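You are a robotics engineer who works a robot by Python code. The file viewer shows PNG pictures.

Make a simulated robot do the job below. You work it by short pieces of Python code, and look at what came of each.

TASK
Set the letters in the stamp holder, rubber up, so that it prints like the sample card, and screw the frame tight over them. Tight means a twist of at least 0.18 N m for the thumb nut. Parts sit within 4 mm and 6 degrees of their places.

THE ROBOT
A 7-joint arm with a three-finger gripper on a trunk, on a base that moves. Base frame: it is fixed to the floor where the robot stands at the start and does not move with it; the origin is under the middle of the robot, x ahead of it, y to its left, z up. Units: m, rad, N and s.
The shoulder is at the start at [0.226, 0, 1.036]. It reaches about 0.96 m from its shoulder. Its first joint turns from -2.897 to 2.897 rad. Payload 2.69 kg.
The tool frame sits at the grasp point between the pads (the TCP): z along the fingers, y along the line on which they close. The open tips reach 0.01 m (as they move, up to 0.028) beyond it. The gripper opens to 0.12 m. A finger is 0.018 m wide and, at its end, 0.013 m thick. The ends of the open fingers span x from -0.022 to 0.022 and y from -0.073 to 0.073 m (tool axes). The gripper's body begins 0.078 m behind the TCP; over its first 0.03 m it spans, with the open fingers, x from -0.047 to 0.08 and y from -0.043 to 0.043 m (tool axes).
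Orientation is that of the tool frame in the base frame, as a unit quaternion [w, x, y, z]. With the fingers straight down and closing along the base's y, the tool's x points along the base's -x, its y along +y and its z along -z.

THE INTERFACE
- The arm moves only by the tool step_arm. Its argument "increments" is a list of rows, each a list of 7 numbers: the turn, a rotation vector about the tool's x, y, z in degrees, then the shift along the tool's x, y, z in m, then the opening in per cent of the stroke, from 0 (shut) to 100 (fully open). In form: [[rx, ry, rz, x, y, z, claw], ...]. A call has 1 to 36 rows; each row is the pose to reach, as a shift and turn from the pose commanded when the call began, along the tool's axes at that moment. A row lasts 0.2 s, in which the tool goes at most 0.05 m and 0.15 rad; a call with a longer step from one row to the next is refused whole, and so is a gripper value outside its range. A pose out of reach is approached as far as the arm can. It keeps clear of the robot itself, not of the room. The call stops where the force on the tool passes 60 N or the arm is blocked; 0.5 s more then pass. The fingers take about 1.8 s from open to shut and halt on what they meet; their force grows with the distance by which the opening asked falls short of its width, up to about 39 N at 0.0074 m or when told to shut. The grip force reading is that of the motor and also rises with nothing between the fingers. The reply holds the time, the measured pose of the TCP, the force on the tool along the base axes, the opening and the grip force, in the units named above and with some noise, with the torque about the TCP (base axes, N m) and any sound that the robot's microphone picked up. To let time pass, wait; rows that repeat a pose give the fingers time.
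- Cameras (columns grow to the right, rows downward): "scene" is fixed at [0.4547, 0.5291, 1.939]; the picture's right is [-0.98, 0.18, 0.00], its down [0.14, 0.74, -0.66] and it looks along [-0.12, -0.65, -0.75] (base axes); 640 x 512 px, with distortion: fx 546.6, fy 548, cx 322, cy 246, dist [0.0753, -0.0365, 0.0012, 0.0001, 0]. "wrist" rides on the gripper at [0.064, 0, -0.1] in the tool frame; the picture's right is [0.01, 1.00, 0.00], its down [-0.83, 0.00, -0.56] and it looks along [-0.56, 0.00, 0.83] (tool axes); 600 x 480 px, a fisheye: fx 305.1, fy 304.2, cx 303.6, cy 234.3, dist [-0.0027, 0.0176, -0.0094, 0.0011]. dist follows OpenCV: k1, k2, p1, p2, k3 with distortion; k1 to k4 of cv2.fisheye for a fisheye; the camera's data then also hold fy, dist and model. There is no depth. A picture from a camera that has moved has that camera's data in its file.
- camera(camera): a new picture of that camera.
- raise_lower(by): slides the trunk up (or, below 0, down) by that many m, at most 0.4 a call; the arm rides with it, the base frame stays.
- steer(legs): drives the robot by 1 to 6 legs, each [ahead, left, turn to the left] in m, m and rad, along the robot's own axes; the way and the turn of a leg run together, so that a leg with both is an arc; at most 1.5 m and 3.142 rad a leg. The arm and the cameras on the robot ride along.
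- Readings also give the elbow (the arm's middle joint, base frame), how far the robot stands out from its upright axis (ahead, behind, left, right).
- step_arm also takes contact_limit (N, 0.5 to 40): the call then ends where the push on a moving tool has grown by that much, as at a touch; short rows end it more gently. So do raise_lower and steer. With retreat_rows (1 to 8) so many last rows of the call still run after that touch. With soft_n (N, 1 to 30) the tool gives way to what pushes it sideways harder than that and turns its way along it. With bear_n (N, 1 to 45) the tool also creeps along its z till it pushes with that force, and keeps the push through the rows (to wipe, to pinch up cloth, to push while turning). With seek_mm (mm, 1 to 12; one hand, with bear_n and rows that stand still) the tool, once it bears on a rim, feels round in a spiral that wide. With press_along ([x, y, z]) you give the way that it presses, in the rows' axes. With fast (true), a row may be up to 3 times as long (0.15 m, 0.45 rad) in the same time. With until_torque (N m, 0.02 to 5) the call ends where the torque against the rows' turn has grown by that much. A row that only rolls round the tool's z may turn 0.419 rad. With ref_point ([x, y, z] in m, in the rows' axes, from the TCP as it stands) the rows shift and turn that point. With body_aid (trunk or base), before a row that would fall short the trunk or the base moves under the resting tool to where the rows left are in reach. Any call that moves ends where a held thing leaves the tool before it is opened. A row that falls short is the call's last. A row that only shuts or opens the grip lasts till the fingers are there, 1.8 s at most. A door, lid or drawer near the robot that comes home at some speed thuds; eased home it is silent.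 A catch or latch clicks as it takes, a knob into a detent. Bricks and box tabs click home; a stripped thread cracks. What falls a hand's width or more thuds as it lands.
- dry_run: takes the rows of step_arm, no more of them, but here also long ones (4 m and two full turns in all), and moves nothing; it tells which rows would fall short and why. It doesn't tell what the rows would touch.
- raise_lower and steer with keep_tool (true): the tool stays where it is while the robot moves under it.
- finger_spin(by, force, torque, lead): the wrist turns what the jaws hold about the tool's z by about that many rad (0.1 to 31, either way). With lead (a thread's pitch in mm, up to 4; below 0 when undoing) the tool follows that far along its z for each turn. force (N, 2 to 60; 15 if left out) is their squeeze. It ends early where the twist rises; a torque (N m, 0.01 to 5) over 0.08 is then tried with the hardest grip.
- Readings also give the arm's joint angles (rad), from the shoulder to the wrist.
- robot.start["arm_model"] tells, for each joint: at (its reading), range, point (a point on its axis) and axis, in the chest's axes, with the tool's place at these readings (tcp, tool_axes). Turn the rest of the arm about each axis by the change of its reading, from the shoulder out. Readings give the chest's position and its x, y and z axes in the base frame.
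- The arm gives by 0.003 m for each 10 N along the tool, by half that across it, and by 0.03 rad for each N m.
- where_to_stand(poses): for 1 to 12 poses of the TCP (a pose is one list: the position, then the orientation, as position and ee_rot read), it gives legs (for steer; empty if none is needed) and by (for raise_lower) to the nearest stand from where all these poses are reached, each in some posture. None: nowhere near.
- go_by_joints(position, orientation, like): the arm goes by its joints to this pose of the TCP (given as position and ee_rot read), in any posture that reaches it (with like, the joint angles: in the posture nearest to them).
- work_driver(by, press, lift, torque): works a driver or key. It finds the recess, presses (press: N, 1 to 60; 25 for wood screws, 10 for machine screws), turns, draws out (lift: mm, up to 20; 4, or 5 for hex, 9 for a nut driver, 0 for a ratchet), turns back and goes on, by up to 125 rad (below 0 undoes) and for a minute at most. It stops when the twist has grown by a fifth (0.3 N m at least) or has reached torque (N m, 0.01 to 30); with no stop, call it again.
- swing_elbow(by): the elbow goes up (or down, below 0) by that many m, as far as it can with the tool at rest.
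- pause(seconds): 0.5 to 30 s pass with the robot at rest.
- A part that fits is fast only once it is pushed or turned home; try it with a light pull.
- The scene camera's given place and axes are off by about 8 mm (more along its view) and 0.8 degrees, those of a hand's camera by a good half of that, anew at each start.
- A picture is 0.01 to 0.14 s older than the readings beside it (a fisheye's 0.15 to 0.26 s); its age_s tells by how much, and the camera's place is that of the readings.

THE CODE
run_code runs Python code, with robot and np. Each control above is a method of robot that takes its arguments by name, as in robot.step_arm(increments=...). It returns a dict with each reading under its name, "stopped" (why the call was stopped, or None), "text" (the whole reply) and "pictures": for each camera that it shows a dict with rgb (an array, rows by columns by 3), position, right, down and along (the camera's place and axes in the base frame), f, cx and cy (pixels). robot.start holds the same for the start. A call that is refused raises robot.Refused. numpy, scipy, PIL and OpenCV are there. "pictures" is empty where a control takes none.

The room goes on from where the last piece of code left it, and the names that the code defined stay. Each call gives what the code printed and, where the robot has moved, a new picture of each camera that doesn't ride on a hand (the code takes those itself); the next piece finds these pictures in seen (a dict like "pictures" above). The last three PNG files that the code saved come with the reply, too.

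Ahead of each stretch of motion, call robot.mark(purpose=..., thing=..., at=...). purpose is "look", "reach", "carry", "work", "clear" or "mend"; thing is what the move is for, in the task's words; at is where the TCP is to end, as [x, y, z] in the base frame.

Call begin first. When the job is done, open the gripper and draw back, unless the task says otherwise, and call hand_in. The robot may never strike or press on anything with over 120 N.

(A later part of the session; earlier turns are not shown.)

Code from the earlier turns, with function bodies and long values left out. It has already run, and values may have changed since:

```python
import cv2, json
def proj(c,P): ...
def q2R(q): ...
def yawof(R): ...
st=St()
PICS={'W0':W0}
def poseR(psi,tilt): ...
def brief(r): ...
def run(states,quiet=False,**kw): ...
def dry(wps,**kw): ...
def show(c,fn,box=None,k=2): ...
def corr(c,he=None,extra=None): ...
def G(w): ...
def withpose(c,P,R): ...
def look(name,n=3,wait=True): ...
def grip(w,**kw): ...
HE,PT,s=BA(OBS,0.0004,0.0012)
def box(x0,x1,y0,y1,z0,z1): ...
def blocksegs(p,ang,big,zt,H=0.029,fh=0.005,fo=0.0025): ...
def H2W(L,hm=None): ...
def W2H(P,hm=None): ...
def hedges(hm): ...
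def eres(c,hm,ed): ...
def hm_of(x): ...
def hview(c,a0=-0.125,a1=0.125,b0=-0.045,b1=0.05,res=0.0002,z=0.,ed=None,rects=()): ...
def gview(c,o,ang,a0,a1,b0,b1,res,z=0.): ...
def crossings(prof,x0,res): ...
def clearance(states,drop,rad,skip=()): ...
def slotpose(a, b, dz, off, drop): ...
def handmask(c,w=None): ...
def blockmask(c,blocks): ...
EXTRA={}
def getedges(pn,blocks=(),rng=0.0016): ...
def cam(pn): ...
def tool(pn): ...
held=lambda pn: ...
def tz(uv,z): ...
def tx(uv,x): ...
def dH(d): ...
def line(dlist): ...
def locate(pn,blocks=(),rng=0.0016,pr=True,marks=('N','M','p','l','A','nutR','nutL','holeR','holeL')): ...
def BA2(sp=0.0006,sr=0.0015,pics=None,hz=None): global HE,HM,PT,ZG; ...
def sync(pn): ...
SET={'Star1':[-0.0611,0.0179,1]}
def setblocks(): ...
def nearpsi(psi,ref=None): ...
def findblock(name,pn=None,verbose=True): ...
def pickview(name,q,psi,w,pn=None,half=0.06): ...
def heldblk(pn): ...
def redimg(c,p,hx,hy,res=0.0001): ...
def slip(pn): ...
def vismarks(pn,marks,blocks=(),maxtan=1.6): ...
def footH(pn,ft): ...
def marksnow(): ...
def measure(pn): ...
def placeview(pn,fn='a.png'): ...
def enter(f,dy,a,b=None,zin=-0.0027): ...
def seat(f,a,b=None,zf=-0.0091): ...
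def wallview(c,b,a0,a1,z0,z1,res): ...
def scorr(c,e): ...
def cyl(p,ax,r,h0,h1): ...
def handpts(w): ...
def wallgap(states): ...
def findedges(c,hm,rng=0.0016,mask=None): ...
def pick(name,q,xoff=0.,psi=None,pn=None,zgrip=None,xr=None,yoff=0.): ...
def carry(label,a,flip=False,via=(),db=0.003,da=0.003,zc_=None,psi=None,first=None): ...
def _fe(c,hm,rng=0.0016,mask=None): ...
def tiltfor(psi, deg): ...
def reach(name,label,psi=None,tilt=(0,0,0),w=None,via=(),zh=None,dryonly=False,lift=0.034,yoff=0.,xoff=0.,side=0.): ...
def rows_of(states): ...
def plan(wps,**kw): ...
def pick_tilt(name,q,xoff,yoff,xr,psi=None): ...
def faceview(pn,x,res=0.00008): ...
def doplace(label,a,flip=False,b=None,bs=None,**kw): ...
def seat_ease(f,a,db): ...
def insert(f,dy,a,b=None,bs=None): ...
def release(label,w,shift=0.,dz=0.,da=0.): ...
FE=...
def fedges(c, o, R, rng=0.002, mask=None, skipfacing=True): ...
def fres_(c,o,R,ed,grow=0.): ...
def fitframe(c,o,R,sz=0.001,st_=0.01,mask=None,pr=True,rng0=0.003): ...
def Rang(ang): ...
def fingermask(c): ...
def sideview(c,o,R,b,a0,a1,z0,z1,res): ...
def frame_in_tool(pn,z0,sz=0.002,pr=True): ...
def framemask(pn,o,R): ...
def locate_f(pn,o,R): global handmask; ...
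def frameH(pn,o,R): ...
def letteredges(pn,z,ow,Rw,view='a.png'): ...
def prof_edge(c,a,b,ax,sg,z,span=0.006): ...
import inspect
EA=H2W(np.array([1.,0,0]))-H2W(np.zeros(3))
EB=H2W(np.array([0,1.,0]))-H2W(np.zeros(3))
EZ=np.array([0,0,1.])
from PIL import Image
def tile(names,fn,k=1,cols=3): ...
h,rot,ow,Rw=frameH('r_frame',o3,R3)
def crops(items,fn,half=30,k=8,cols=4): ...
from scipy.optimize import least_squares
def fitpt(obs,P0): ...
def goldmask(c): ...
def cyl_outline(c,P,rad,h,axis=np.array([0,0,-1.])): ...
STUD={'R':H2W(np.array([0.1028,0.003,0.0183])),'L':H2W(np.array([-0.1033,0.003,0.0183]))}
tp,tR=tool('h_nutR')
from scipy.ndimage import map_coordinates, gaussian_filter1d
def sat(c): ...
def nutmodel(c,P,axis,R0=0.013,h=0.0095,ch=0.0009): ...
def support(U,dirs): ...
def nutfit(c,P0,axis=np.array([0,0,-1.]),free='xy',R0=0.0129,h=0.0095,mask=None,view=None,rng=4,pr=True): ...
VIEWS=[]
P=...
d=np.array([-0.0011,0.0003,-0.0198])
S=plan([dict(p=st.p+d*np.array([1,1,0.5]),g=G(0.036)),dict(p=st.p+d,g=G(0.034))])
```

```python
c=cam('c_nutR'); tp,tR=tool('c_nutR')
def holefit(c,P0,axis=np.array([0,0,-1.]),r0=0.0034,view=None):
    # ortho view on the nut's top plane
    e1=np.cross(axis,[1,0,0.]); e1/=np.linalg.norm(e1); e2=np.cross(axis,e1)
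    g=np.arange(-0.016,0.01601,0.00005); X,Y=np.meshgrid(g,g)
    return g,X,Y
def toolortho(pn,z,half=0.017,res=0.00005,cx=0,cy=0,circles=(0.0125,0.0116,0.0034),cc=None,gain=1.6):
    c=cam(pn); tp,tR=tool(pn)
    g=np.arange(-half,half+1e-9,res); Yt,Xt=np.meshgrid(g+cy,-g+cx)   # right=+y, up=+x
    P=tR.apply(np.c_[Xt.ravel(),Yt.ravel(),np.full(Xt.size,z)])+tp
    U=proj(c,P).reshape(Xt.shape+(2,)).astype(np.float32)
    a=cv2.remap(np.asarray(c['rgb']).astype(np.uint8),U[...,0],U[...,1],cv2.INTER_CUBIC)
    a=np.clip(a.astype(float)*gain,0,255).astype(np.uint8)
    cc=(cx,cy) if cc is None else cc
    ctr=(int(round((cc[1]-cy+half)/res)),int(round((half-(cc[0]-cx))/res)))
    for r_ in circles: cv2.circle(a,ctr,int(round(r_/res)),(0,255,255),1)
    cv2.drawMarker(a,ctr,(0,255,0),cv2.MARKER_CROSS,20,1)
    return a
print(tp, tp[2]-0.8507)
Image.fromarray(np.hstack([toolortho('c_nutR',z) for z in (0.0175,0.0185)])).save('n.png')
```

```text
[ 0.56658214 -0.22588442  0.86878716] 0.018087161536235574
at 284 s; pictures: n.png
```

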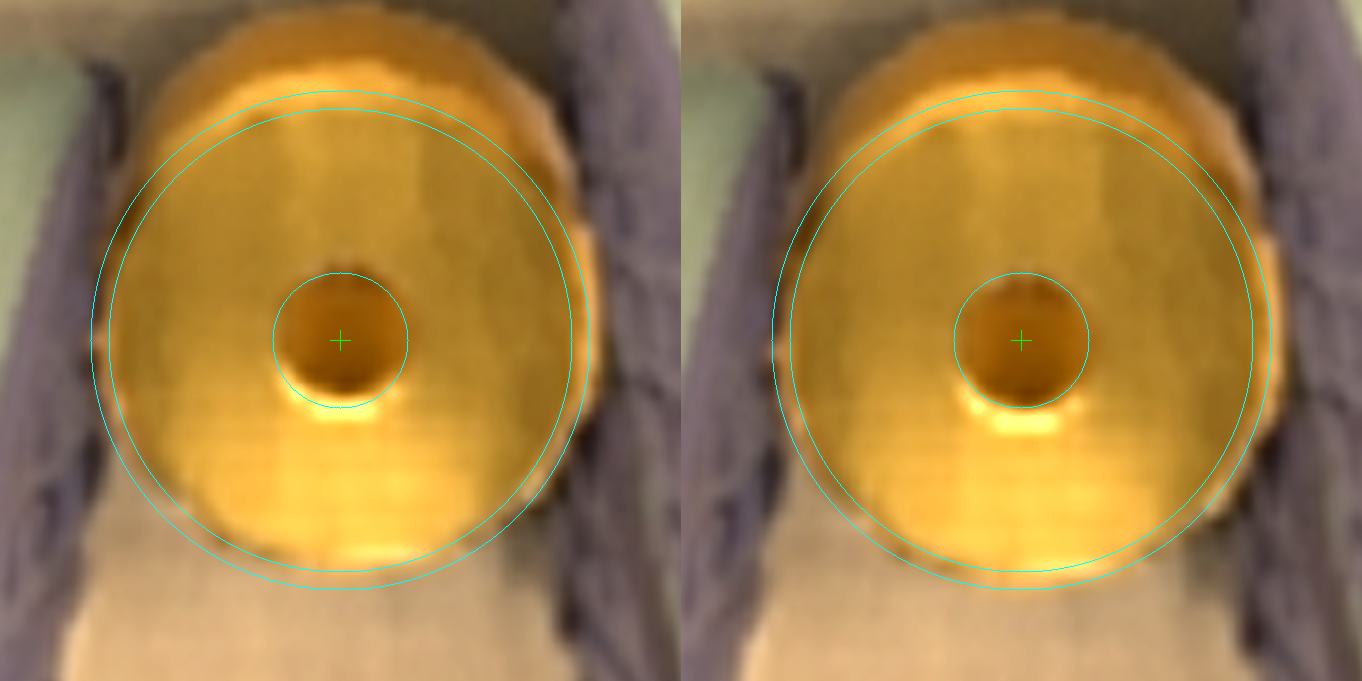

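```python
tgt=STUD['R']+EZ*(0.0278+0.034)
wps=[dict(p=st.p+EZ*0.040,psi=175),dict(p=np.r_[st.p[:2]*0.45+tgt[:2]*0.55,tgt[2]],psi=215),dict(p=tgt,psi=253.8)]
S=plan(wps)
for s in S: print(np.round(W2H(s[:3])*1000,1),np.round(s[3:],1))
dry(wps)
robot.mark(purpose='carry',thing='right thumb nut',at=list(STUD['R']+EZ*0.026))
r=run(S)
look('p_nutR')
show(PICS['p_nutR'],'b.png')
crops([('p_nutR',STUD['R'])],'a.png',half=45,k=8,cols=1)
```

```text
[79.6 86.4 15.5] [165.    0.    0.    0.   17.1]
[79.7 85.9 26.8] [168.5   0.    0.    0.   17.1]
[80.5 83.1 40.3] [174.2   0.    0.    0.   17.1]
[82.  77.7 53.8] [181.8   0.    0.    0.   17.1]
[84.2 69.7 61.7] [189.5   0.    0.    0.   17.1]
[86.7 60.9 67.2] [197.2   0.    0.    0.   17.1]
[89.1 52.1 72.7] [204.9   0.    0.    0.   17.1]
[91.5 43.6 76.8] [212.7   0.    0.    0.   17.1]
[93.7 35.5 79.3] [220.4   0.    0.    0.   17.1]
[95.9 27.8 80.1] [228.1   0.    0.    0.   17.1]
[98.  20.4 80.1] [235.8   0.    0.    0.   17.1]
[100.   13.1  80.1] [243.4   0.    0.    0.   17.1]
[101.5   7.5  80.1] [249.1   0.    0.    0.   17.1]
[102.5   4.2  80.1] [252.6   0.    0.    0.   17.1]
[102.8   3.   80.1] [253.8   0.    0.    0.   17.1]
15 rows every row is in reach
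t 287.5 pos [0.4793, -0.2249, 0.9366] err mm [-0.3  0.7  0.2] yaw 253.8 z [-0.004  0.005] F [-0.1, 0.7, -1.2] T [-0.04, 0.02, 0.01] w 0.0237 gf 14.0 stop None
   q [-0.555, 2.119, 1.375, 2.278, 1.025, 1.358, -3.004] elbow [0.502, 0.1309, 1.2298] trunk [-0.615, -0.001]
   extra {"joints allow a turn about the tool's z of": [6.283, 0.0]}
at 288 s; pictures: scene, b.png, a.png
```

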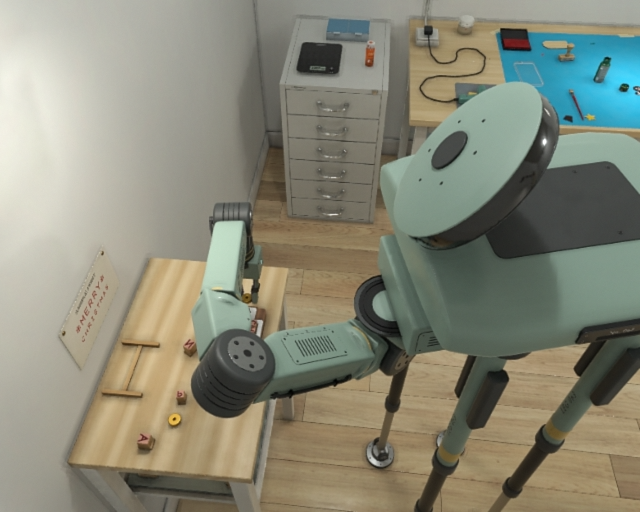

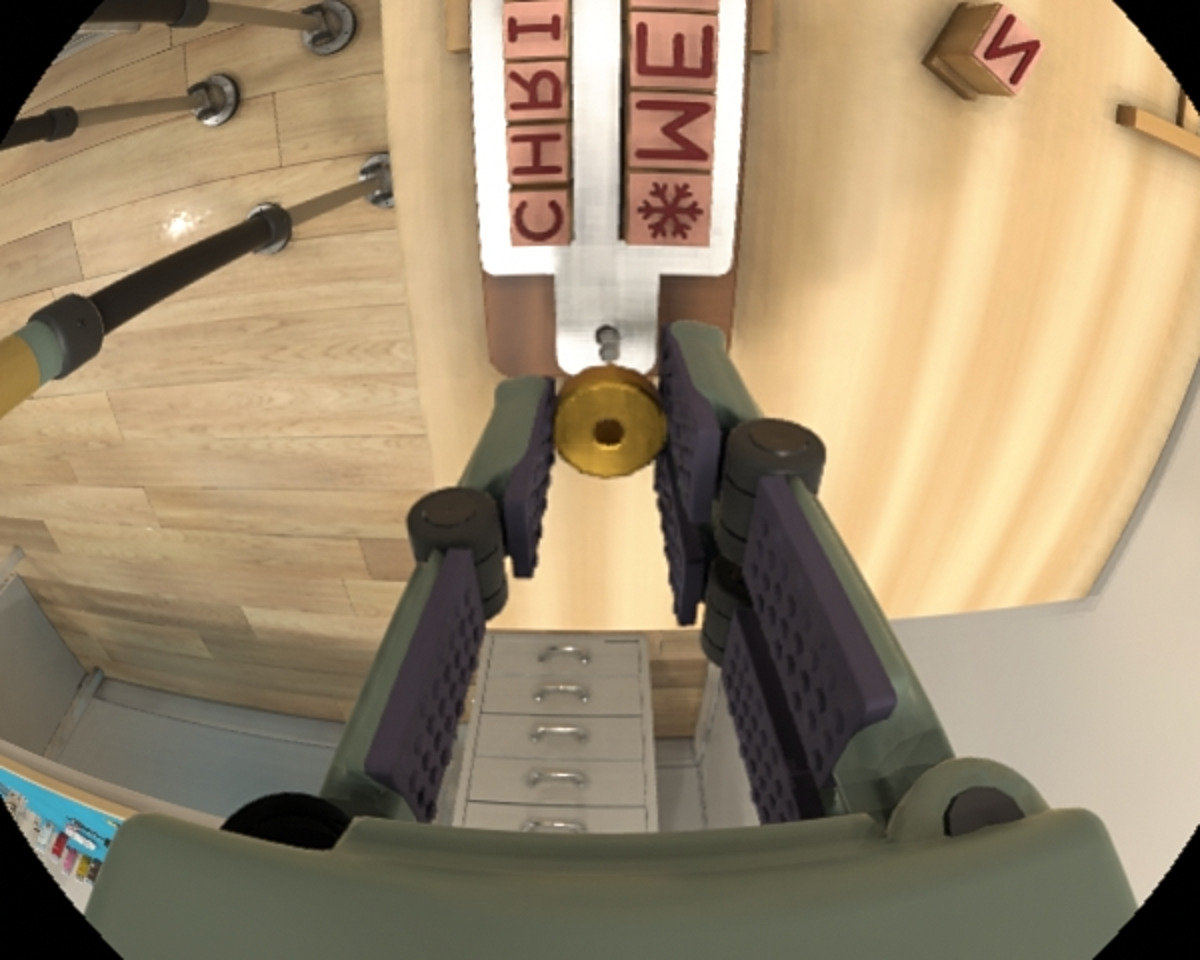

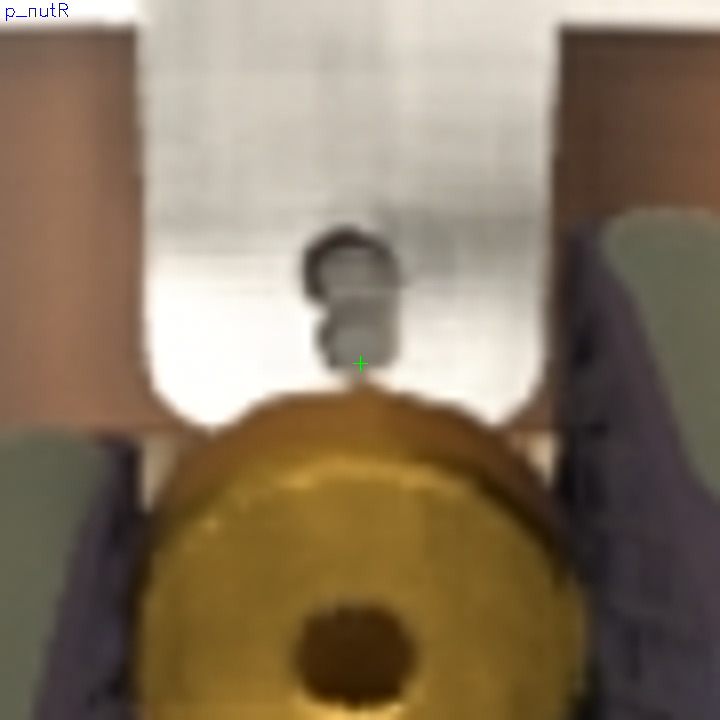

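```python
print([ (j['range']) for j in robot.start['arm_model']['joints']] if 'joints' in robot.start['arm_model'] else robot.start['arm_model'])
locate('p_nutR',(),marks=('N',))
def studview(pn,key,half=30,k=10):
    c=cam(pn); P=STUD[key]; u=proj(c,P).reshape(-1); x0,y0=int(u[0])-half,int(u[1])-half
    a=np.array(Image.fromarray(np.asarray(c['rgb']).astype(np.uint8)).crop((x0,y0,x0+2*half,y0+2*half)).resize((2*half*k,2*half*k),Image.BICUBIC))
    b=a.copy()
    for rad,dz,col in [(0.002,0,(0,200,0)),(0.0028,-0.002,(255,0,0)),(0.0028,-0.0143,(0,0,255))]:
        U=cyl_outline(c,P+EZ*dz,rad,0)[0]; cv2.polylines(a,[((U-[x0,y0]+0.5)*k).astype(np.int32)],True,col,1)
    return np.hstack([b,a])
Image.fromarray(studview('p_nutR','R')).save('n.png')
tp,tR=tool('p_nutR'); print('stud in tool',tR.inv().apply(STUD['R']-tp)*1000,'world',(STUD['R']-tp)*1000, 'axis',tR.apply([0,0,1]))
Image.fromarray(toolortho('p_nutR',0.0178)).save('c.png')
```

```text
{'at': [-1.61234, 1.88024, 0.8505, 2.03331, 0.91281, 2.00992, 2.45027], 'range': [[-2.86234, 2.86234], [-1.15192, 2.16421], [-2.56563, 2.56563], [0.03491, 2.56563], [-2.86234, 2.86234], [-2.00713, 2.00713], [-3.00197, 3.00197]], 'point': [[0.1, 0.0, 0.1], [0.1, 0.0, 0.0], [0.0957, 0.1028, 0.0329], [0.1125, 0.3366, 0.1318], [0.2036, 0.2976, 0.2004], [0.3743, 0.1566, 0.3048], [0.3743, 0.1565, 0.2348]], 'axis': [[0.0, 0.0, -1.0], [0.9991, 0.0416, 0.0], [-0.0396, 0.9517, 0.3045], [0.6495, 0.2561, -0.716], [0.6972, -0.5762, 0.4264], [0.6372, 0.7707, -0.0004], [0.0007, -0.0012, -1.0]], 'slides': [False, False, False, False, False, False, False], 'tcp': [0.3744, 0.1563, 0.0694], 'tool_axes': [[-1.0, -0.0005, -0.0007], [-0.0005, 1.0, -0.0012], [0.0007, -0.0012, -1.0]]}
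locate [ 0.55  0.2  -1.    0.63 -0.36 -4.89] n {8: 4, 9: 6, 10: 4} med mm 0.089 ['N'] [-0.01  0.97]
stud in tool [-1.84272888  0.79013333 61.01673118] world [  0.09690287  -1.75974323 -61.02421944] axis [-0.00222856  0.00379656 -0.99999031]
at 288 s; pictures: n.png, c.png
```

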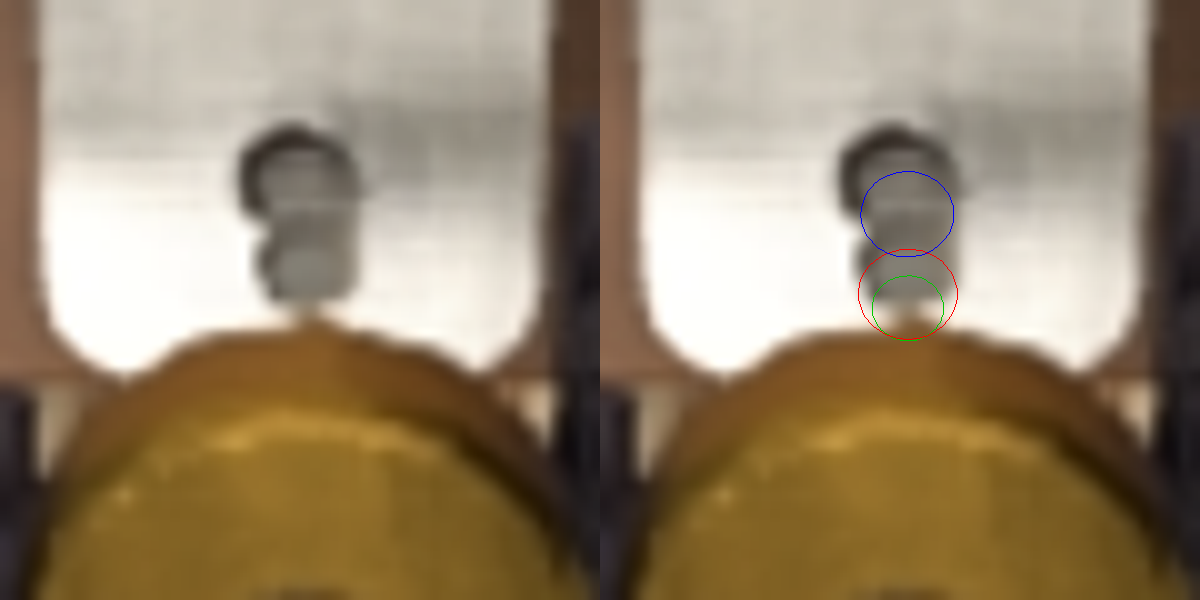

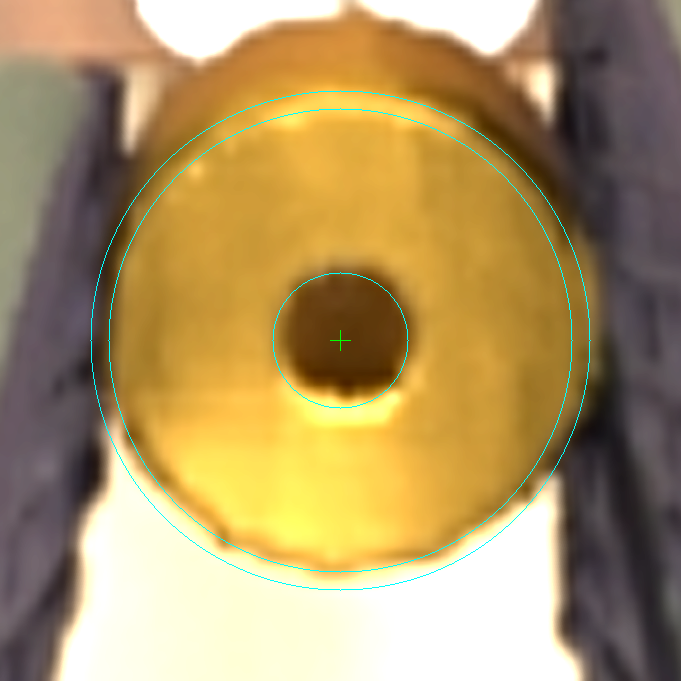

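```python
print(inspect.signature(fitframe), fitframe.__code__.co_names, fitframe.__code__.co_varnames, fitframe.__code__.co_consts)
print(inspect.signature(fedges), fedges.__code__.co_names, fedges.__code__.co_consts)
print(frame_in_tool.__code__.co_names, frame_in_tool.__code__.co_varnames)
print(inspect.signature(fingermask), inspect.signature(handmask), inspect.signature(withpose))
print(fedges() if fedges.__code__.co_argcount==0 else None)
print(ow,Rw)
print(SET['c'])
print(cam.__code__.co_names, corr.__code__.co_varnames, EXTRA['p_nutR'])
```

```text
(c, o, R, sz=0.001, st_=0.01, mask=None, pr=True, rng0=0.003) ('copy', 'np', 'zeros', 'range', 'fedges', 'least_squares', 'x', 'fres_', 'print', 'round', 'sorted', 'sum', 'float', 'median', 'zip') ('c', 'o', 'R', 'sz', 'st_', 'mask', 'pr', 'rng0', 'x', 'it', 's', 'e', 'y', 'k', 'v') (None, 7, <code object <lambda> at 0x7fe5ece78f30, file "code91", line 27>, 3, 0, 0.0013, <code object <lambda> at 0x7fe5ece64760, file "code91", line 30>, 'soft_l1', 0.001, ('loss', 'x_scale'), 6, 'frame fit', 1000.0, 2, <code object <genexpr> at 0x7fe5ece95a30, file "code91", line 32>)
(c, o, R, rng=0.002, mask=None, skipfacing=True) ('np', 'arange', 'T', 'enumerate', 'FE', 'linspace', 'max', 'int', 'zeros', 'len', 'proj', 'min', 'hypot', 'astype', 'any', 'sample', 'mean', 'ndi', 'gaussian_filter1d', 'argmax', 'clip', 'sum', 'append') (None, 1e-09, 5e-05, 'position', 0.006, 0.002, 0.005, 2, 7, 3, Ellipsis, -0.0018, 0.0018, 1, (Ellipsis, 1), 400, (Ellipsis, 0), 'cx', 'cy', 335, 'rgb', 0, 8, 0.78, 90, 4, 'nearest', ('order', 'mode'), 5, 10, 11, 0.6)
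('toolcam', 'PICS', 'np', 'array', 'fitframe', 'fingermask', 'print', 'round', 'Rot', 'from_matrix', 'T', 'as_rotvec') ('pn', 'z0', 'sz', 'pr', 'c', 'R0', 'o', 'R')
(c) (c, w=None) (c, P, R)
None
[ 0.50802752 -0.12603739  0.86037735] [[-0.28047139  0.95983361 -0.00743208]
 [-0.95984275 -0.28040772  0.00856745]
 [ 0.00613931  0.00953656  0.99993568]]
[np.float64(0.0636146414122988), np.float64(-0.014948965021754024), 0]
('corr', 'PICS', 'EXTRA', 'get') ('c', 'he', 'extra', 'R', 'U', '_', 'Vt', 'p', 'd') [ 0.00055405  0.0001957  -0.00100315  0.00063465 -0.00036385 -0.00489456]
at 288 s; pictures: none, as the robot has not moved
```

```python
EXTRA.pop('p_nutR')
FO=H2W(np.array([-0.0007,0.00247,0.004])); FR=np.c_[EA,EB,EZ]
def lettermask(c):
    m=np.zeros((480,600),np.uint8)
    for (b0,b1) in [(0.006,0.030),(-0.0235,-0.006)]:
        pts=np.array([[a,b,z] for a in np.linspace(-0.0735,0.0725,12) for b in (b0,b1) for z in (0.004,0.0225)])
        U=proj(c,H2W(pts)); 
        for i in range(0,len(U)-4,4):
            cv2.fillConvexPoly(m,cv2.convexHull(U[i:i+8].astype(np.int32)),1)
    return cv2.dilate(m,np.ones((5,5),np.uint8))>0
def nutmask(pn):
    c=cam(pn); tp,tR=tool(pn); m=np.zeros((480,600),np.uint8)
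    U=nutmodel(c,tp+tR.apply([0,0.0003,0.0175]),tR.apply([0,0,1.]),R0=0.0145,h=0.012)
    cv2.fillConvexPoly(m,cv2.convexHull(U.astype(np.int32)),1); return m>0
def framefit_w(pn,nut=True,view=None):
    c=cam(pn); m=fingermask(PICS[pn])|lettermask(c)
    if nut: m=m|nutmask(pn)
    out=fitframe(c,FO.copy(),FR.copy(),sz=0.0007,st_=0.004,mask=m)
    if view:
        a=np.asarray(c['rgb']).astype(np.uint8).copy(); a[m]=a[m]//2
        a=cv2.resize(a,None,fx=2,fy=2,interpolation=cv2.INTER_CUBIC)
        o_,R_=out[0],out[1]
        for e in fedges(c,o_,R_,0.0013,m):
            P=[q for q in e if np.size(q)==3 or np.size(q)==2]
            q=P[0] if np.size(P[0])==2 else proj(c,P[0]).reshape(-1)
            cv2.circle(a,(int(q[0]*2+1),int(q[1]*2+1)),2,(0,255,0),-1)
        Image.fromarray(a).save(view)
    return out
print(FE)
out=framefit_w('p_nutR'); print(out)
e=fedges(cam('p_nutR'),out[0],out[1],0.0013,None); print(e[:2] if isinstance(e,list) else e)
```

```text
[(1, 0.036, -0.078, 0.078, 1), (1, 0.027, -0.072, 0.072, -1), (1, 0.003, -0.072, 0.072, 1), (1, -0.009, -0.072, 0.072, -1), (1, -0.027, -0.072, 0.072, 1), (1, -0.036, -0.078, 0.078, -1), (0, 0.0735, 0.004, 0.026, -1), (0, 0.0735, -0.026, -0.01, -1), (0, -0.0735, 0.004, 0.026, 1), (0, -0.0735, -0.026, -0.01, 1), (0, 0.083, 0.017, 0.031, 1), (0, 0.083, -0.031, -0.017, 1), (0, -0.083, 0.017, 0.031, -1), (0, -0.083, -0.031, -0.017, -1), (1, 0.015, -0.111, -0.085, 1), (1, -0.015, -0.111, -0.085, -1), (0, -0.116, -0.009, 0.009, -1), (1, 0.015, 0.085, 0.111, 1), (1, -0.015, 0.085, 0.111, -1)]
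frame fit [-0.95 -0.22  0.59 -0.54 -1.55 -2.81  0.15] {0: (14, 0.01), 5: (14, -0.02), 10: (2, -0.03), 11: (2, 0.03), 17: (4, -0.01), 18: (5, 0.06)}
(array([ 0.50808484, -0.12507224,  0.86093724]), array([[-2.81799908e-01,  9.59472722e-01,  9.52651759e-04],
       [-9.59471944e-01, -2.81801005e-01,  1.33521600e-03],
       [ 1.54956155e-03, -5.37778890e-04,  9.99998655e-01]]))
[(0, array([372.26562101,  12.81551711])), (0, array([371.81933946,  21.55115743]))]
at 288 s; pictures: none, as the robot has not moved
```

```python
SF={'R':np.array([0.1035,0.00053,0.0143]),'L':np.array([-0.1026,0.00053,0.0143])}
def studnow(pn,key,nut=True,view=True):
    o_,R_=framefit_w(pn,nut)
    P=o_+R_@SF[key]
    tp,tR=tool(pn); t=tR.inv().apply(P-tp)
    print('stud in tool',np.round(t*1000,2),'world d',np.round((P-tp)*1000,2))
    if view:
        old=STUD[key]; STUD[key]=P; Image.fromarray(studview(pn,key)).save('n.png'); STUD[key]=old
    return P-tp,t
studnow('p_nutR','R')
```

```text
frame fit [-0.95 -0.22  0.59 -0.54 -1.55 -2.81  0.15] {0: (14, 0.01), 5: (14, -0.02), 10: (2, -0.03), 11: (2, 0.03), 17: (4, -0.01), 18: (5, 0.06)}
stud in tool [-0.42  0.46 61.32] world d [  0.16  -0.34 -61.32]
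at 288 s; pictures: n.png
```

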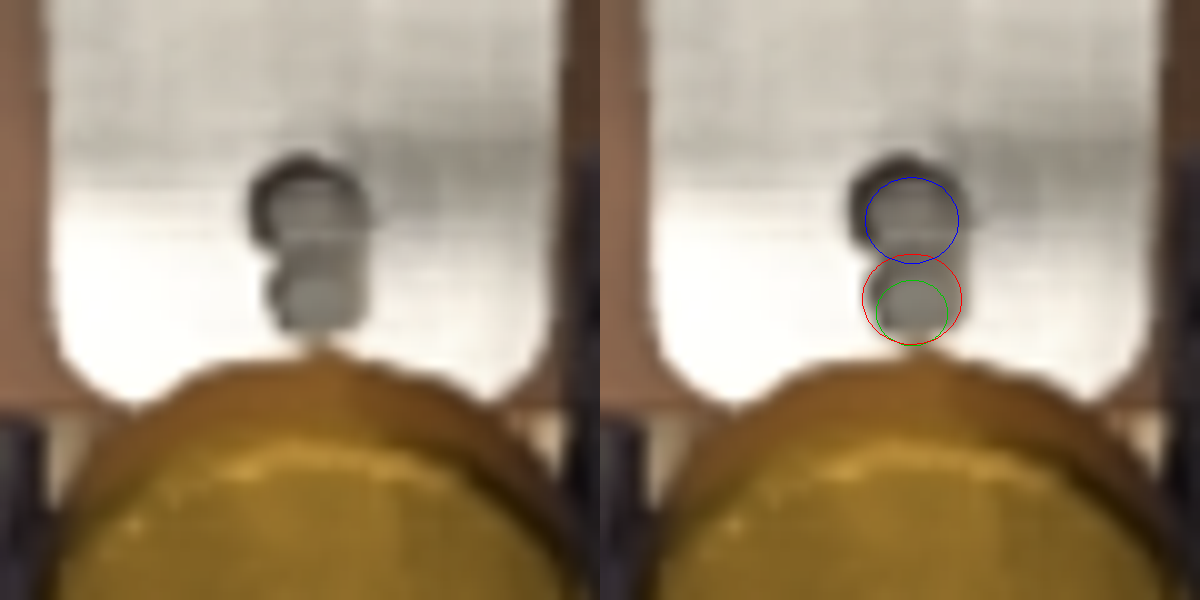

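```python
SF['R']=np.array([0.10305,0.00085,0.0143])
S=plan([dict(p=st.p+EB*0.0002-EZ*0.030,psi=248)])
r=run(S)
look('p_nutR2')
studnow('p_nutR2','R',view=False)
show(PICS['p_nutR2'],'b.png')
```

```text
t 288.9 pos [0.4792, -0.2255, 0.9051] err mm [-0.6  0.1 -1.3] yaw 248.0 z [ 0.001 -0.002] F [0.3, 0.8, -0.1] T [0.01, 0.0, -0.03] w 0.0237 gf 13.9 stop None
   q [-0.506, 1.958, 1.405, 2.313, 1.176, 1.428, -2.998] elbow [0.5333, 0.13, 1.1816] trunk [-0.615, -0.001]
   extra {"joints allow a turn about the tool's z of": [6.109, 0.0]}
frame fit [-0.97 -0.13  0.37 -1.58 -1.74 -3.69  0.05] {0: (12, -0.01), 5: (14, -0.01), 10: (2, -0.07), 11: (2, 0.09), 17: (1, 0.03), 18: (3, 0.06)}
stud in tool [ 0.92 -0.07 31.  ] world d [  0.31   0.91 -31.  ]
at 289 s; pictures: scene, b.png
```

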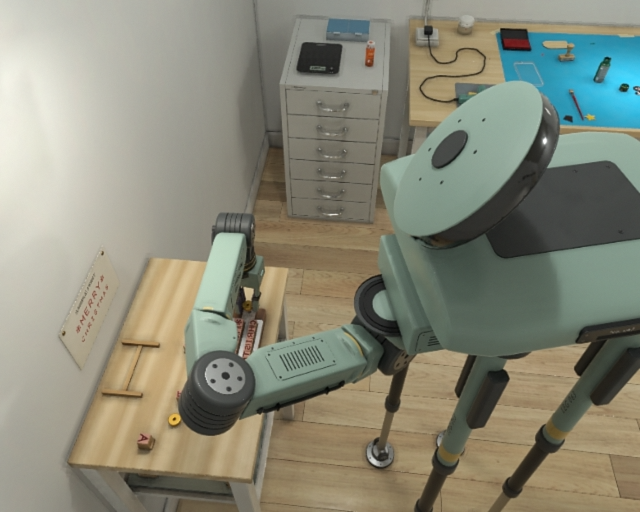

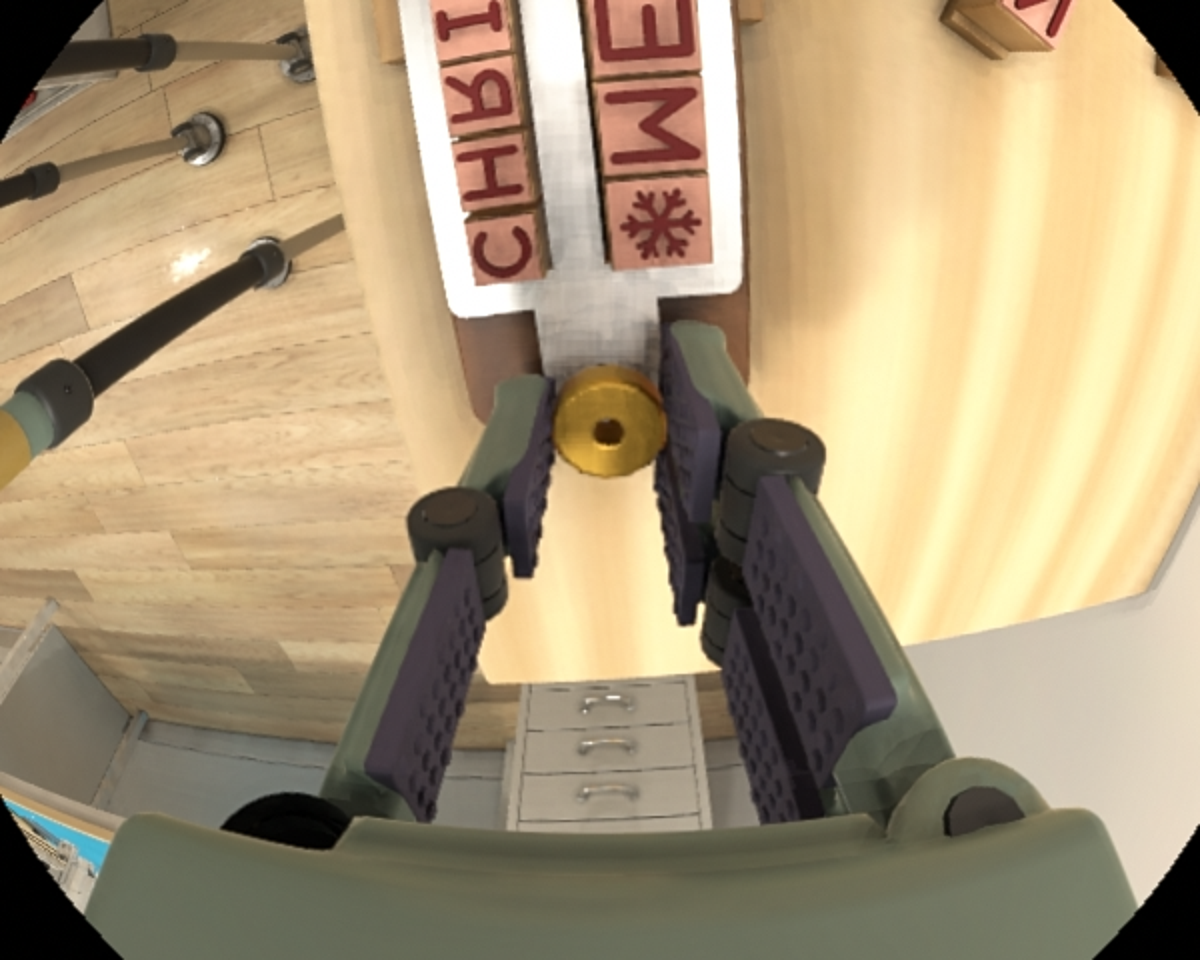

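```python
def states(lst):
    x=np.r_[st.p,st.psi,st.tilt,st.g]; out=[]
    for d,dpsi in lst:
        y=x.copy(); y[:3]+=d; y[3]+=dpsi; out.append(y)
    return out
def rd(sec=0.5):
    r=robot.pause(seconds=sec); st.last=r
    print('pause pos',r['position'],'meanF',r['mean force'],'T',r['wrist_torque'],'w',r['gripper_width'],'gf',r['gripper_force'], r.get('sound',''))
    return r
d0=np.array([-0.00025,0.00085,0])
S=states([(d0-EZ*0.0005,-2),(d0-EZ*0.002,-3)]+[(d0-EZ*z,-3) for z in (0.0035,0.005,0.0065,0.008,0.0095,0.011)])
r=run(S,quiet=True,contact_limit=3.0); brief(r)
rd()
look('e_nutR',wait=False)
studnow('e_nutR','R',view=False)
Image.fromarray(toolortho('e_nutR',0.0178)).save('c.png')
show(PICS['e_nutR'],'b.png')
```

```text
t 291.3 pos [0.4795, -0.2257, 0.8949] err mm [-0.1 -0.9 -0.5] yaw 245.0 z [ 0.001 -0.002] F [1.3, 0.4, 0.0] T [0.01, 0.01, 0.02] w 0.0237 gf 14.1 stop None
   q [-0.499, 1.944, 1.431, 2.323, 1.204, 1.415, -2.957] elbow [0.5339, 0.1328, 1.1749] trunk [-0.615, -0.001]
   extra {"joints allow a turn about the tool's z of": [6.109, 0.0]}
pause pos [0.4794, -0.2257, 0.895] meanF [-0.01, 0.18, 0.0] T [0.01, 0.0, 0.01] w 0.0237 gf 13.9 
frame fit [-0.73 -0.29  0.2  -1.66 -1.34 -3.15  0.08] {0: (12, -0.02), 5: (15, -0.0), 10: (2, -0.08), 11: (2, 0.08), 17: (1, 0.1), 18: (2, 0.03)}
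stud in tool [ 0.98  0.29 20.55] world d [  0.68   0.77 -20.55]
at 292 s; pictures: scene, c.png, b.png
```

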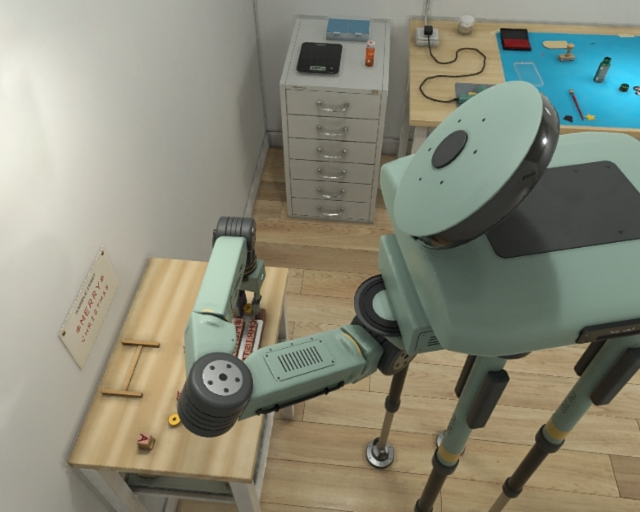

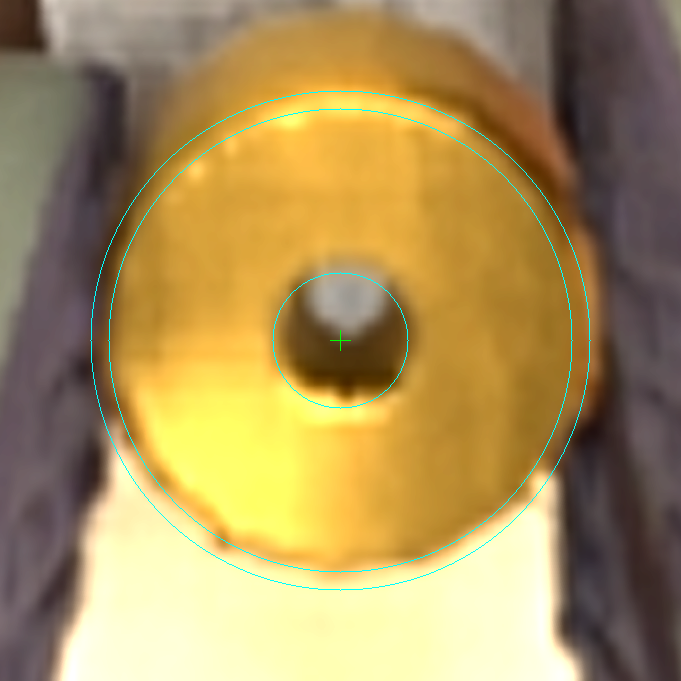

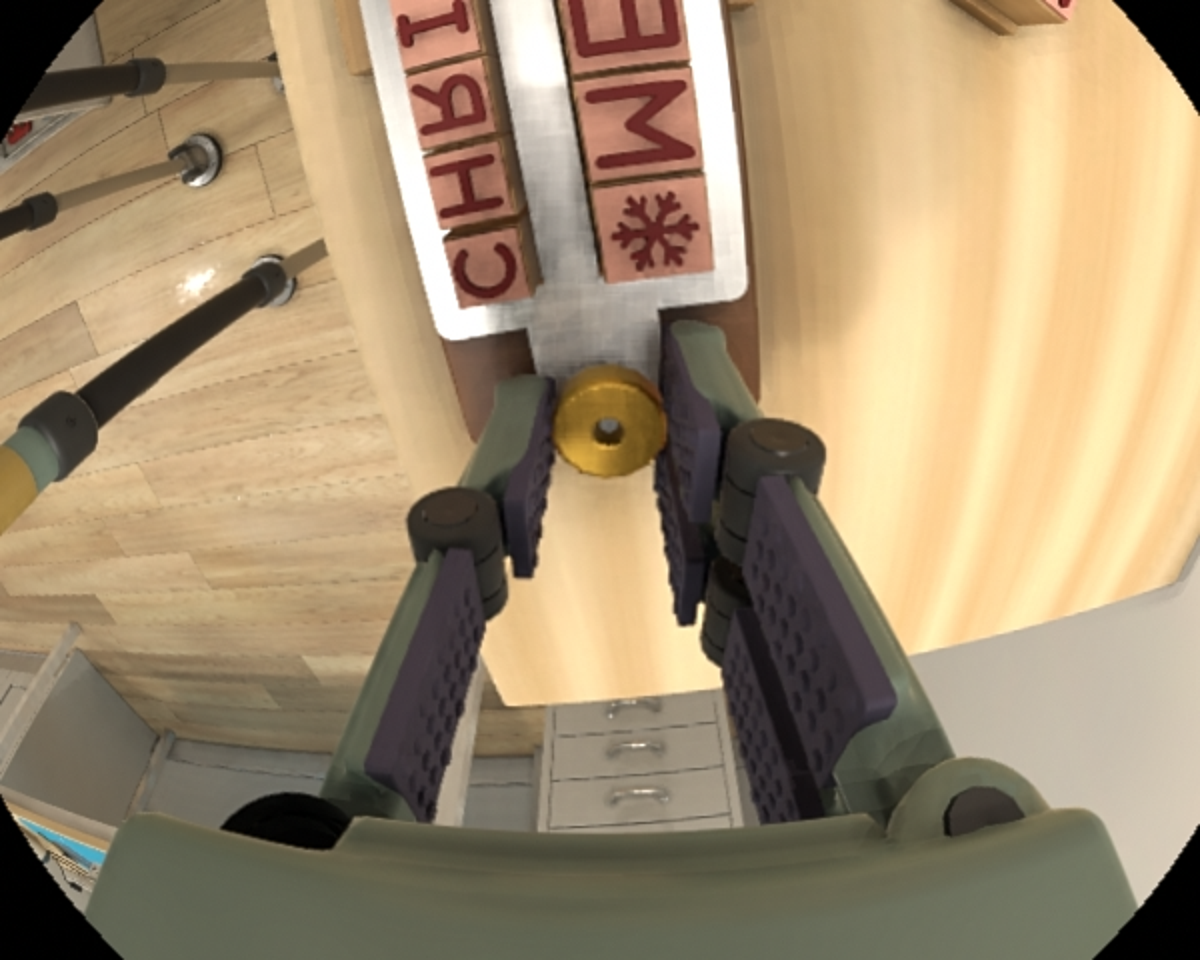

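```python
d0=np.array([0.0001,0.0003,0])
S=states([(d0-EZ*z,0) for z in (0.001,0.002,0.003,0.004,0.005,0.006,0.007)])
r=run(S,quiet=True,contact_limit=3.0); brief(r)
rd()
look('e_nutR2',wait=False)
studnow('e_nutR2','R',view=False)
Image.fromarray(toolortho('e_nutR2',0.0178)).save('c.png')
```

```text
STOPPED t: 293.0
position: [0.4784, -0.2252, 0.8945]
ee_rot: [0.0, 0.843, 0.537, 0.0]
force: [0.2, -0.5, -2.6]
wrist_torque: [-0.02, 0.05, 0.02]
gripper_width: 0.0237
gripper_force: 13.8
joint angles: [-0.501, 1.944, 1.435, 2.325, 1.206, 1.414, -2.957]
elbow: [0.5339, 0.1328, 1.1749]
joints allow a turn about the tool's z of: [6.109, 0.0]
trunk travel left (down, up): [-0.615, -0.002]
robot x, y, heading: [0.0064, 0.0007, -0.004]
stands out: [0.606, 0.306, 0.306, 0.306]
chest position: [0.1261, 0.0002, 1.0381]
chest axes: [[1.0, 0.0, -0.0001], [0.0, 1.0, 0.0001], [0.0001, -0.0001, 1.0]]
stopped in row 3: the force on the tool changed by as much as was asked; the commanded pose now lies on the row's line, as far along as the tool got
t 293.0 pos [0.4784, -0.2252, 0.8945] err mm [0. 0. 0.] yaw 245.0 z [0. 0.] F [0.2, -0.5, -2.6] T [-0.02, 0.05, 0.02] w 0.0237 gf 13.8 stop stopped in row 3: the force on the tool changed by as much as was asked; the commanded pose now lies on the row's line, as far along as the tool got
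   q [-0.501, 1.944, 1.435, 2.325, 1.206, 1.414, -2.957] elbow [0.5339, 0.1328, 1.1749] trunk [-0.615, -0.002]
   extra {"joints allow a turn about the tool's z of": [6.109, 0.0], 'stopped in row 3': "the force on the tool changed by as much as was asked; the commanded pose now lies on the row's line, as far along as the tool got"}
pause pos [0.4789, -0.226, 0.8949] meanF [-0.24, -1.68, -2.55] T [-0.08, 0.01, 0.02] w 0.0237 gf 13.7 
frame fit [-0.43  0.25  1.06 -1.08 -4.32 -4.61  0.15] {0: (12, -0.01), 5: (15, -0.01), 10: (2, -0.04), 11: (2, 0.05), 17: (1, -0.01), 18: (2, 0.04)}
stud in tool [ 0.72  0.26 19.48] world d [  0.54   0.49 -19.48]
at 293 s; pictures: scene, c.png
```

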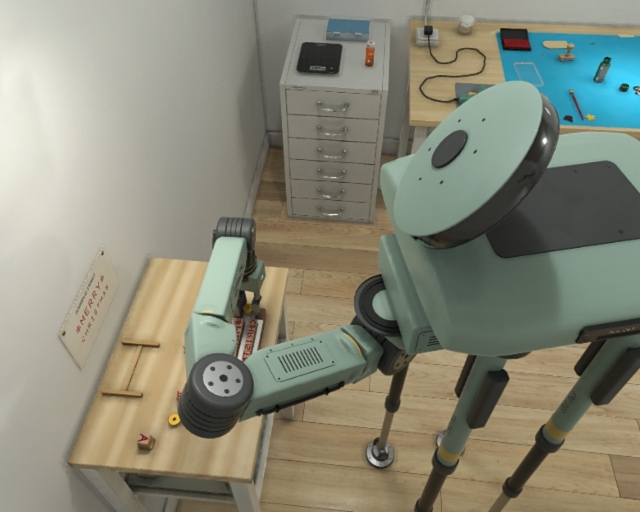

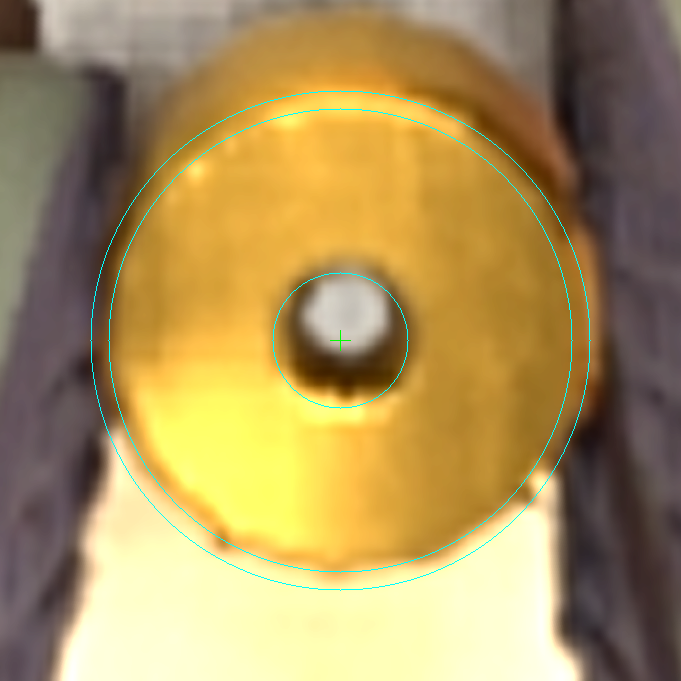

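```python
def rollrows(deg,vmax=23.5,first=8.0):
    # smooth profile of cumulative angles
    A=abs(deg); 
    for n in range(1,37):
        v=np.array([min(vmax,first+9*i,first*0.8+8*(n-1-i)) for i in range(n)])
        if v.sum()>=A: break
    v=v*A/v.sum(); return np.sign(deg)*np.cumsum(v)
def send(rows,**kw):
    r=robot.step_arm(increments=[list(map(float,x)) for x in rows],**kw); st.last=r
    return r
def after(r,rows):
    x=rows[-1]
    if r['stopped']:
        Rm=q2R(r['ee_rot']); y=yawof(Rm) if not isinstance(yawof(Rm),tuple) else yawof(Rm)[0]
        while y-st.psi>180-0: y-=360
        tgt=st.psi-x[2]/2
        y=y+360*round((tgt-y)/360)
        frac=np.clip((st.psi-y)/x[2],0,1) if abs(x[2])>1 else 1
        st.p=st.p+st.R.apply(np.array(x[3:6])*frac); st.psi=y
    else:
        st.p=st.p+st.R.apply(np.array(x[3:6],float)); st.psi-=x[2]
    st.g=x[6]; st.R=poseR(st.psi,st.tilt)
def short(r,tag=''):
    print(tag,'t %.1f'%r['t'],'psi %.1f'%st.psi,'pos',r['position'],'F',r.get('mean force',r['force']),'T',r['wrist_torque'],'w',r['gripper_width'],'gf',r['gripper_force'],'stop',r['stopped'],[ (k,r[k]) for k in r if 'sound' in k or 'hear' in k])
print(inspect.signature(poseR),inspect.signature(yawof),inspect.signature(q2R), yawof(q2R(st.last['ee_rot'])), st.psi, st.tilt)
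print((poseR(st.psi,st.tilt).inv()*st.R).magnitude())
robot.mark(purpose='work',thing='right thumb nut',at=list(st.p-EZ*0.006))
A=rollrows(180); print(A)
lat=st.R.inv().apply([0,-0.0002,0])
rows=[[0,0,a,lat[0],lat[1],0.0009+0.0005*a/180,st.g] for a in A]
try:
    r=send(rows,until_torque=0.12)
except robot.Refused as e:
    print('refused',e)
    rows=[[0,0,a,lat[0],lat[1],0.0011,st.g] for a in A]
    r=send(rows,until_torque=0.12)
after(r,rows); short(r)
rd()
look('t_R1',wait=False)
Image.fromarray(toolortho('t_R1',0.0178)).save('c.png')
show(PICS['t_R1'],'b.png')
```

```text
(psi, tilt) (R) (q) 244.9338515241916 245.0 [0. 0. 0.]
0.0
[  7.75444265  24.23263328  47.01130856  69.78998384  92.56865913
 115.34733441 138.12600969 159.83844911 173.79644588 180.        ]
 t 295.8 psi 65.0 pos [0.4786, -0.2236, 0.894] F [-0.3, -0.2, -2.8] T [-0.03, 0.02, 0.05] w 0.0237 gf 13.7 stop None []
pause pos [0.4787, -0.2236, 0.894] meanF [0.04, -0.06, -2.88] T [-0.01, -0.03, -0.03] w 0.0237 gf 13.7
at 296 s; pictures: scene, c.png, b.png
```

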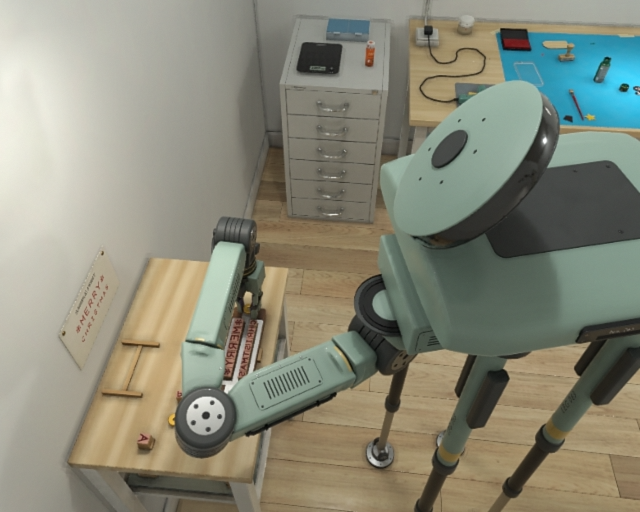

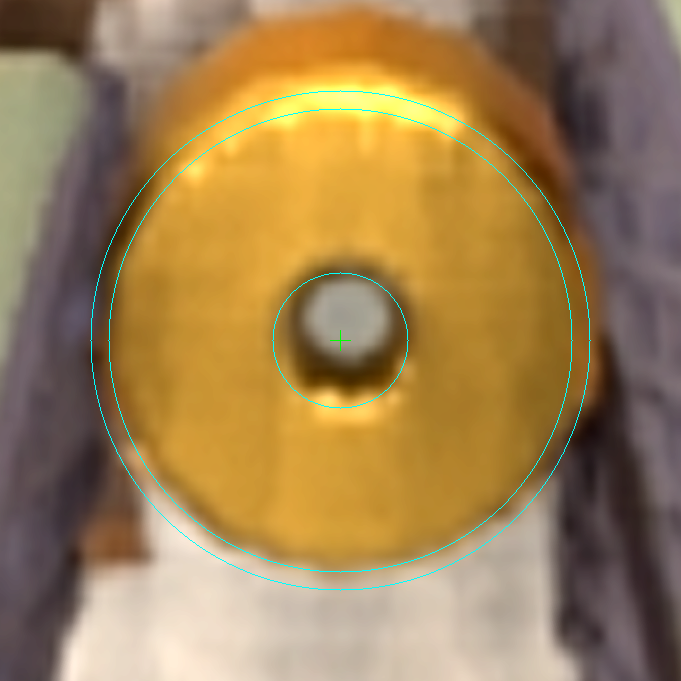

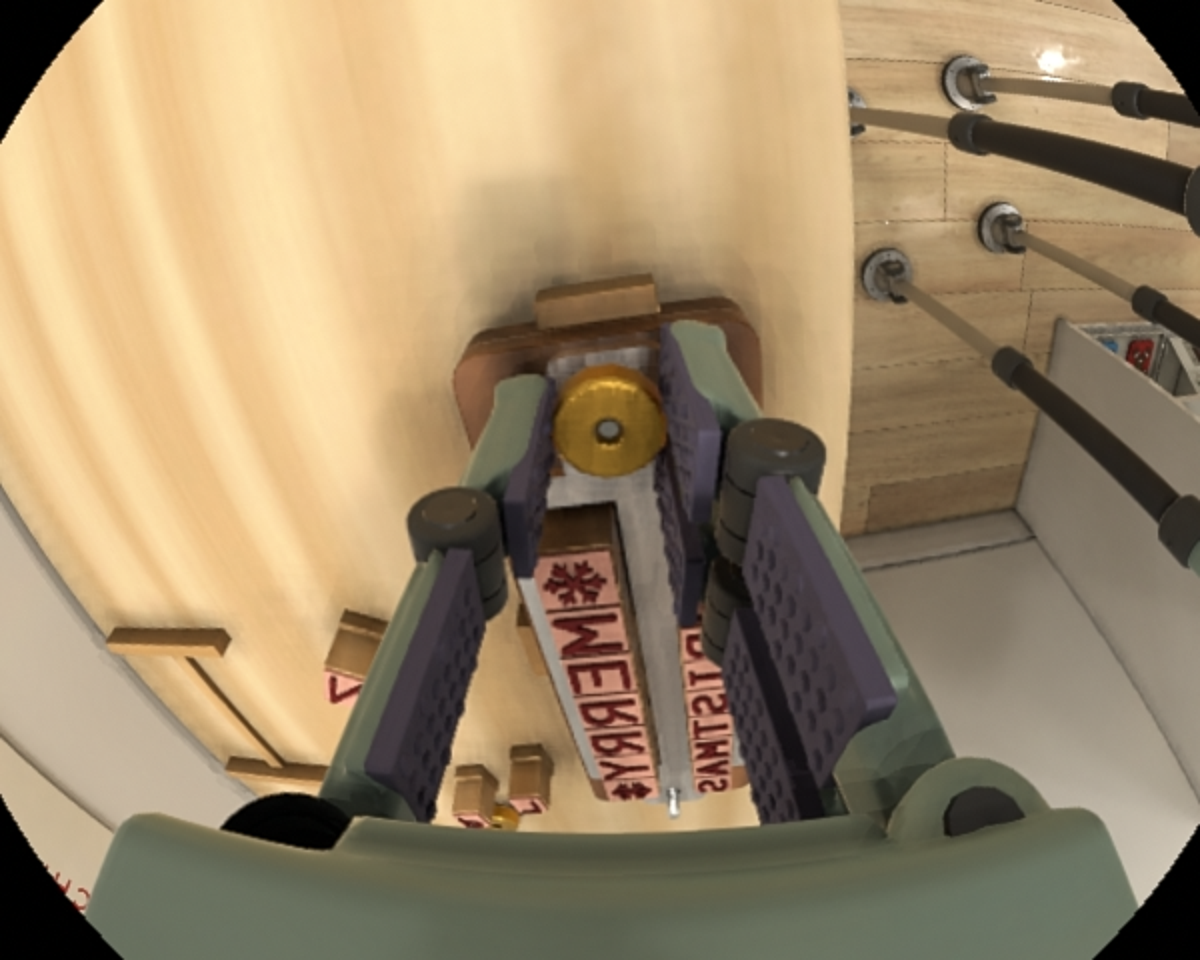

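```python
GO=G(0.0297); GC=G(0.0213)
def back(deg,dz=0.0,lat=(0,0,0),pre=None):
    A=rollrows(-deg); l=st.R.inv().apply(np.array(lat,float))
    rows=[]; z0=0
    if pre: rows.append([0,0,0,0,0,pre,st.g]); z0=pre
    rows.append([0,0,0,0,0,z0,GO])
    rows+=[[0,0,a,l[0]*a/A[-1],l[1]*a/A[-1],z0+dz*a/A[-1],GO] for a in A]
    r=send(rows); after(r,rows); short(r,'back'); return r
r=back(178,dz=0.0,pre=0.0009)
look('o_R2')
studnow('o_R2','R',view=False)
Image.fromarray(np.hstack([toolortho('o_R2',0.0178)])).save('c.png')
show(PICS['o_R2'],'b.png')
```

```text
back t 299.6 psi 243.0 pos [0.4783, -0.2238, 0.8937] F [-0.1, -1.2, 0.1] T [-0.03, 0.03, -0.04] w 0.0288 gf 0.1 stop None []
frame fit [-0.97 -0.4   0.21 -0.61 -1.31 -5.66  0.12] {0: (12, -0.01), 5: (15, 0.0), 10: (2, -0.0), 17: (2, 0.06), 18: (1, 0.03)}
stud in tool [-0.2  -0.2  18.97] world d [ -0.21  -0.05 -18.97]
at 300 s; pictures: scene, c.png, b.png
```

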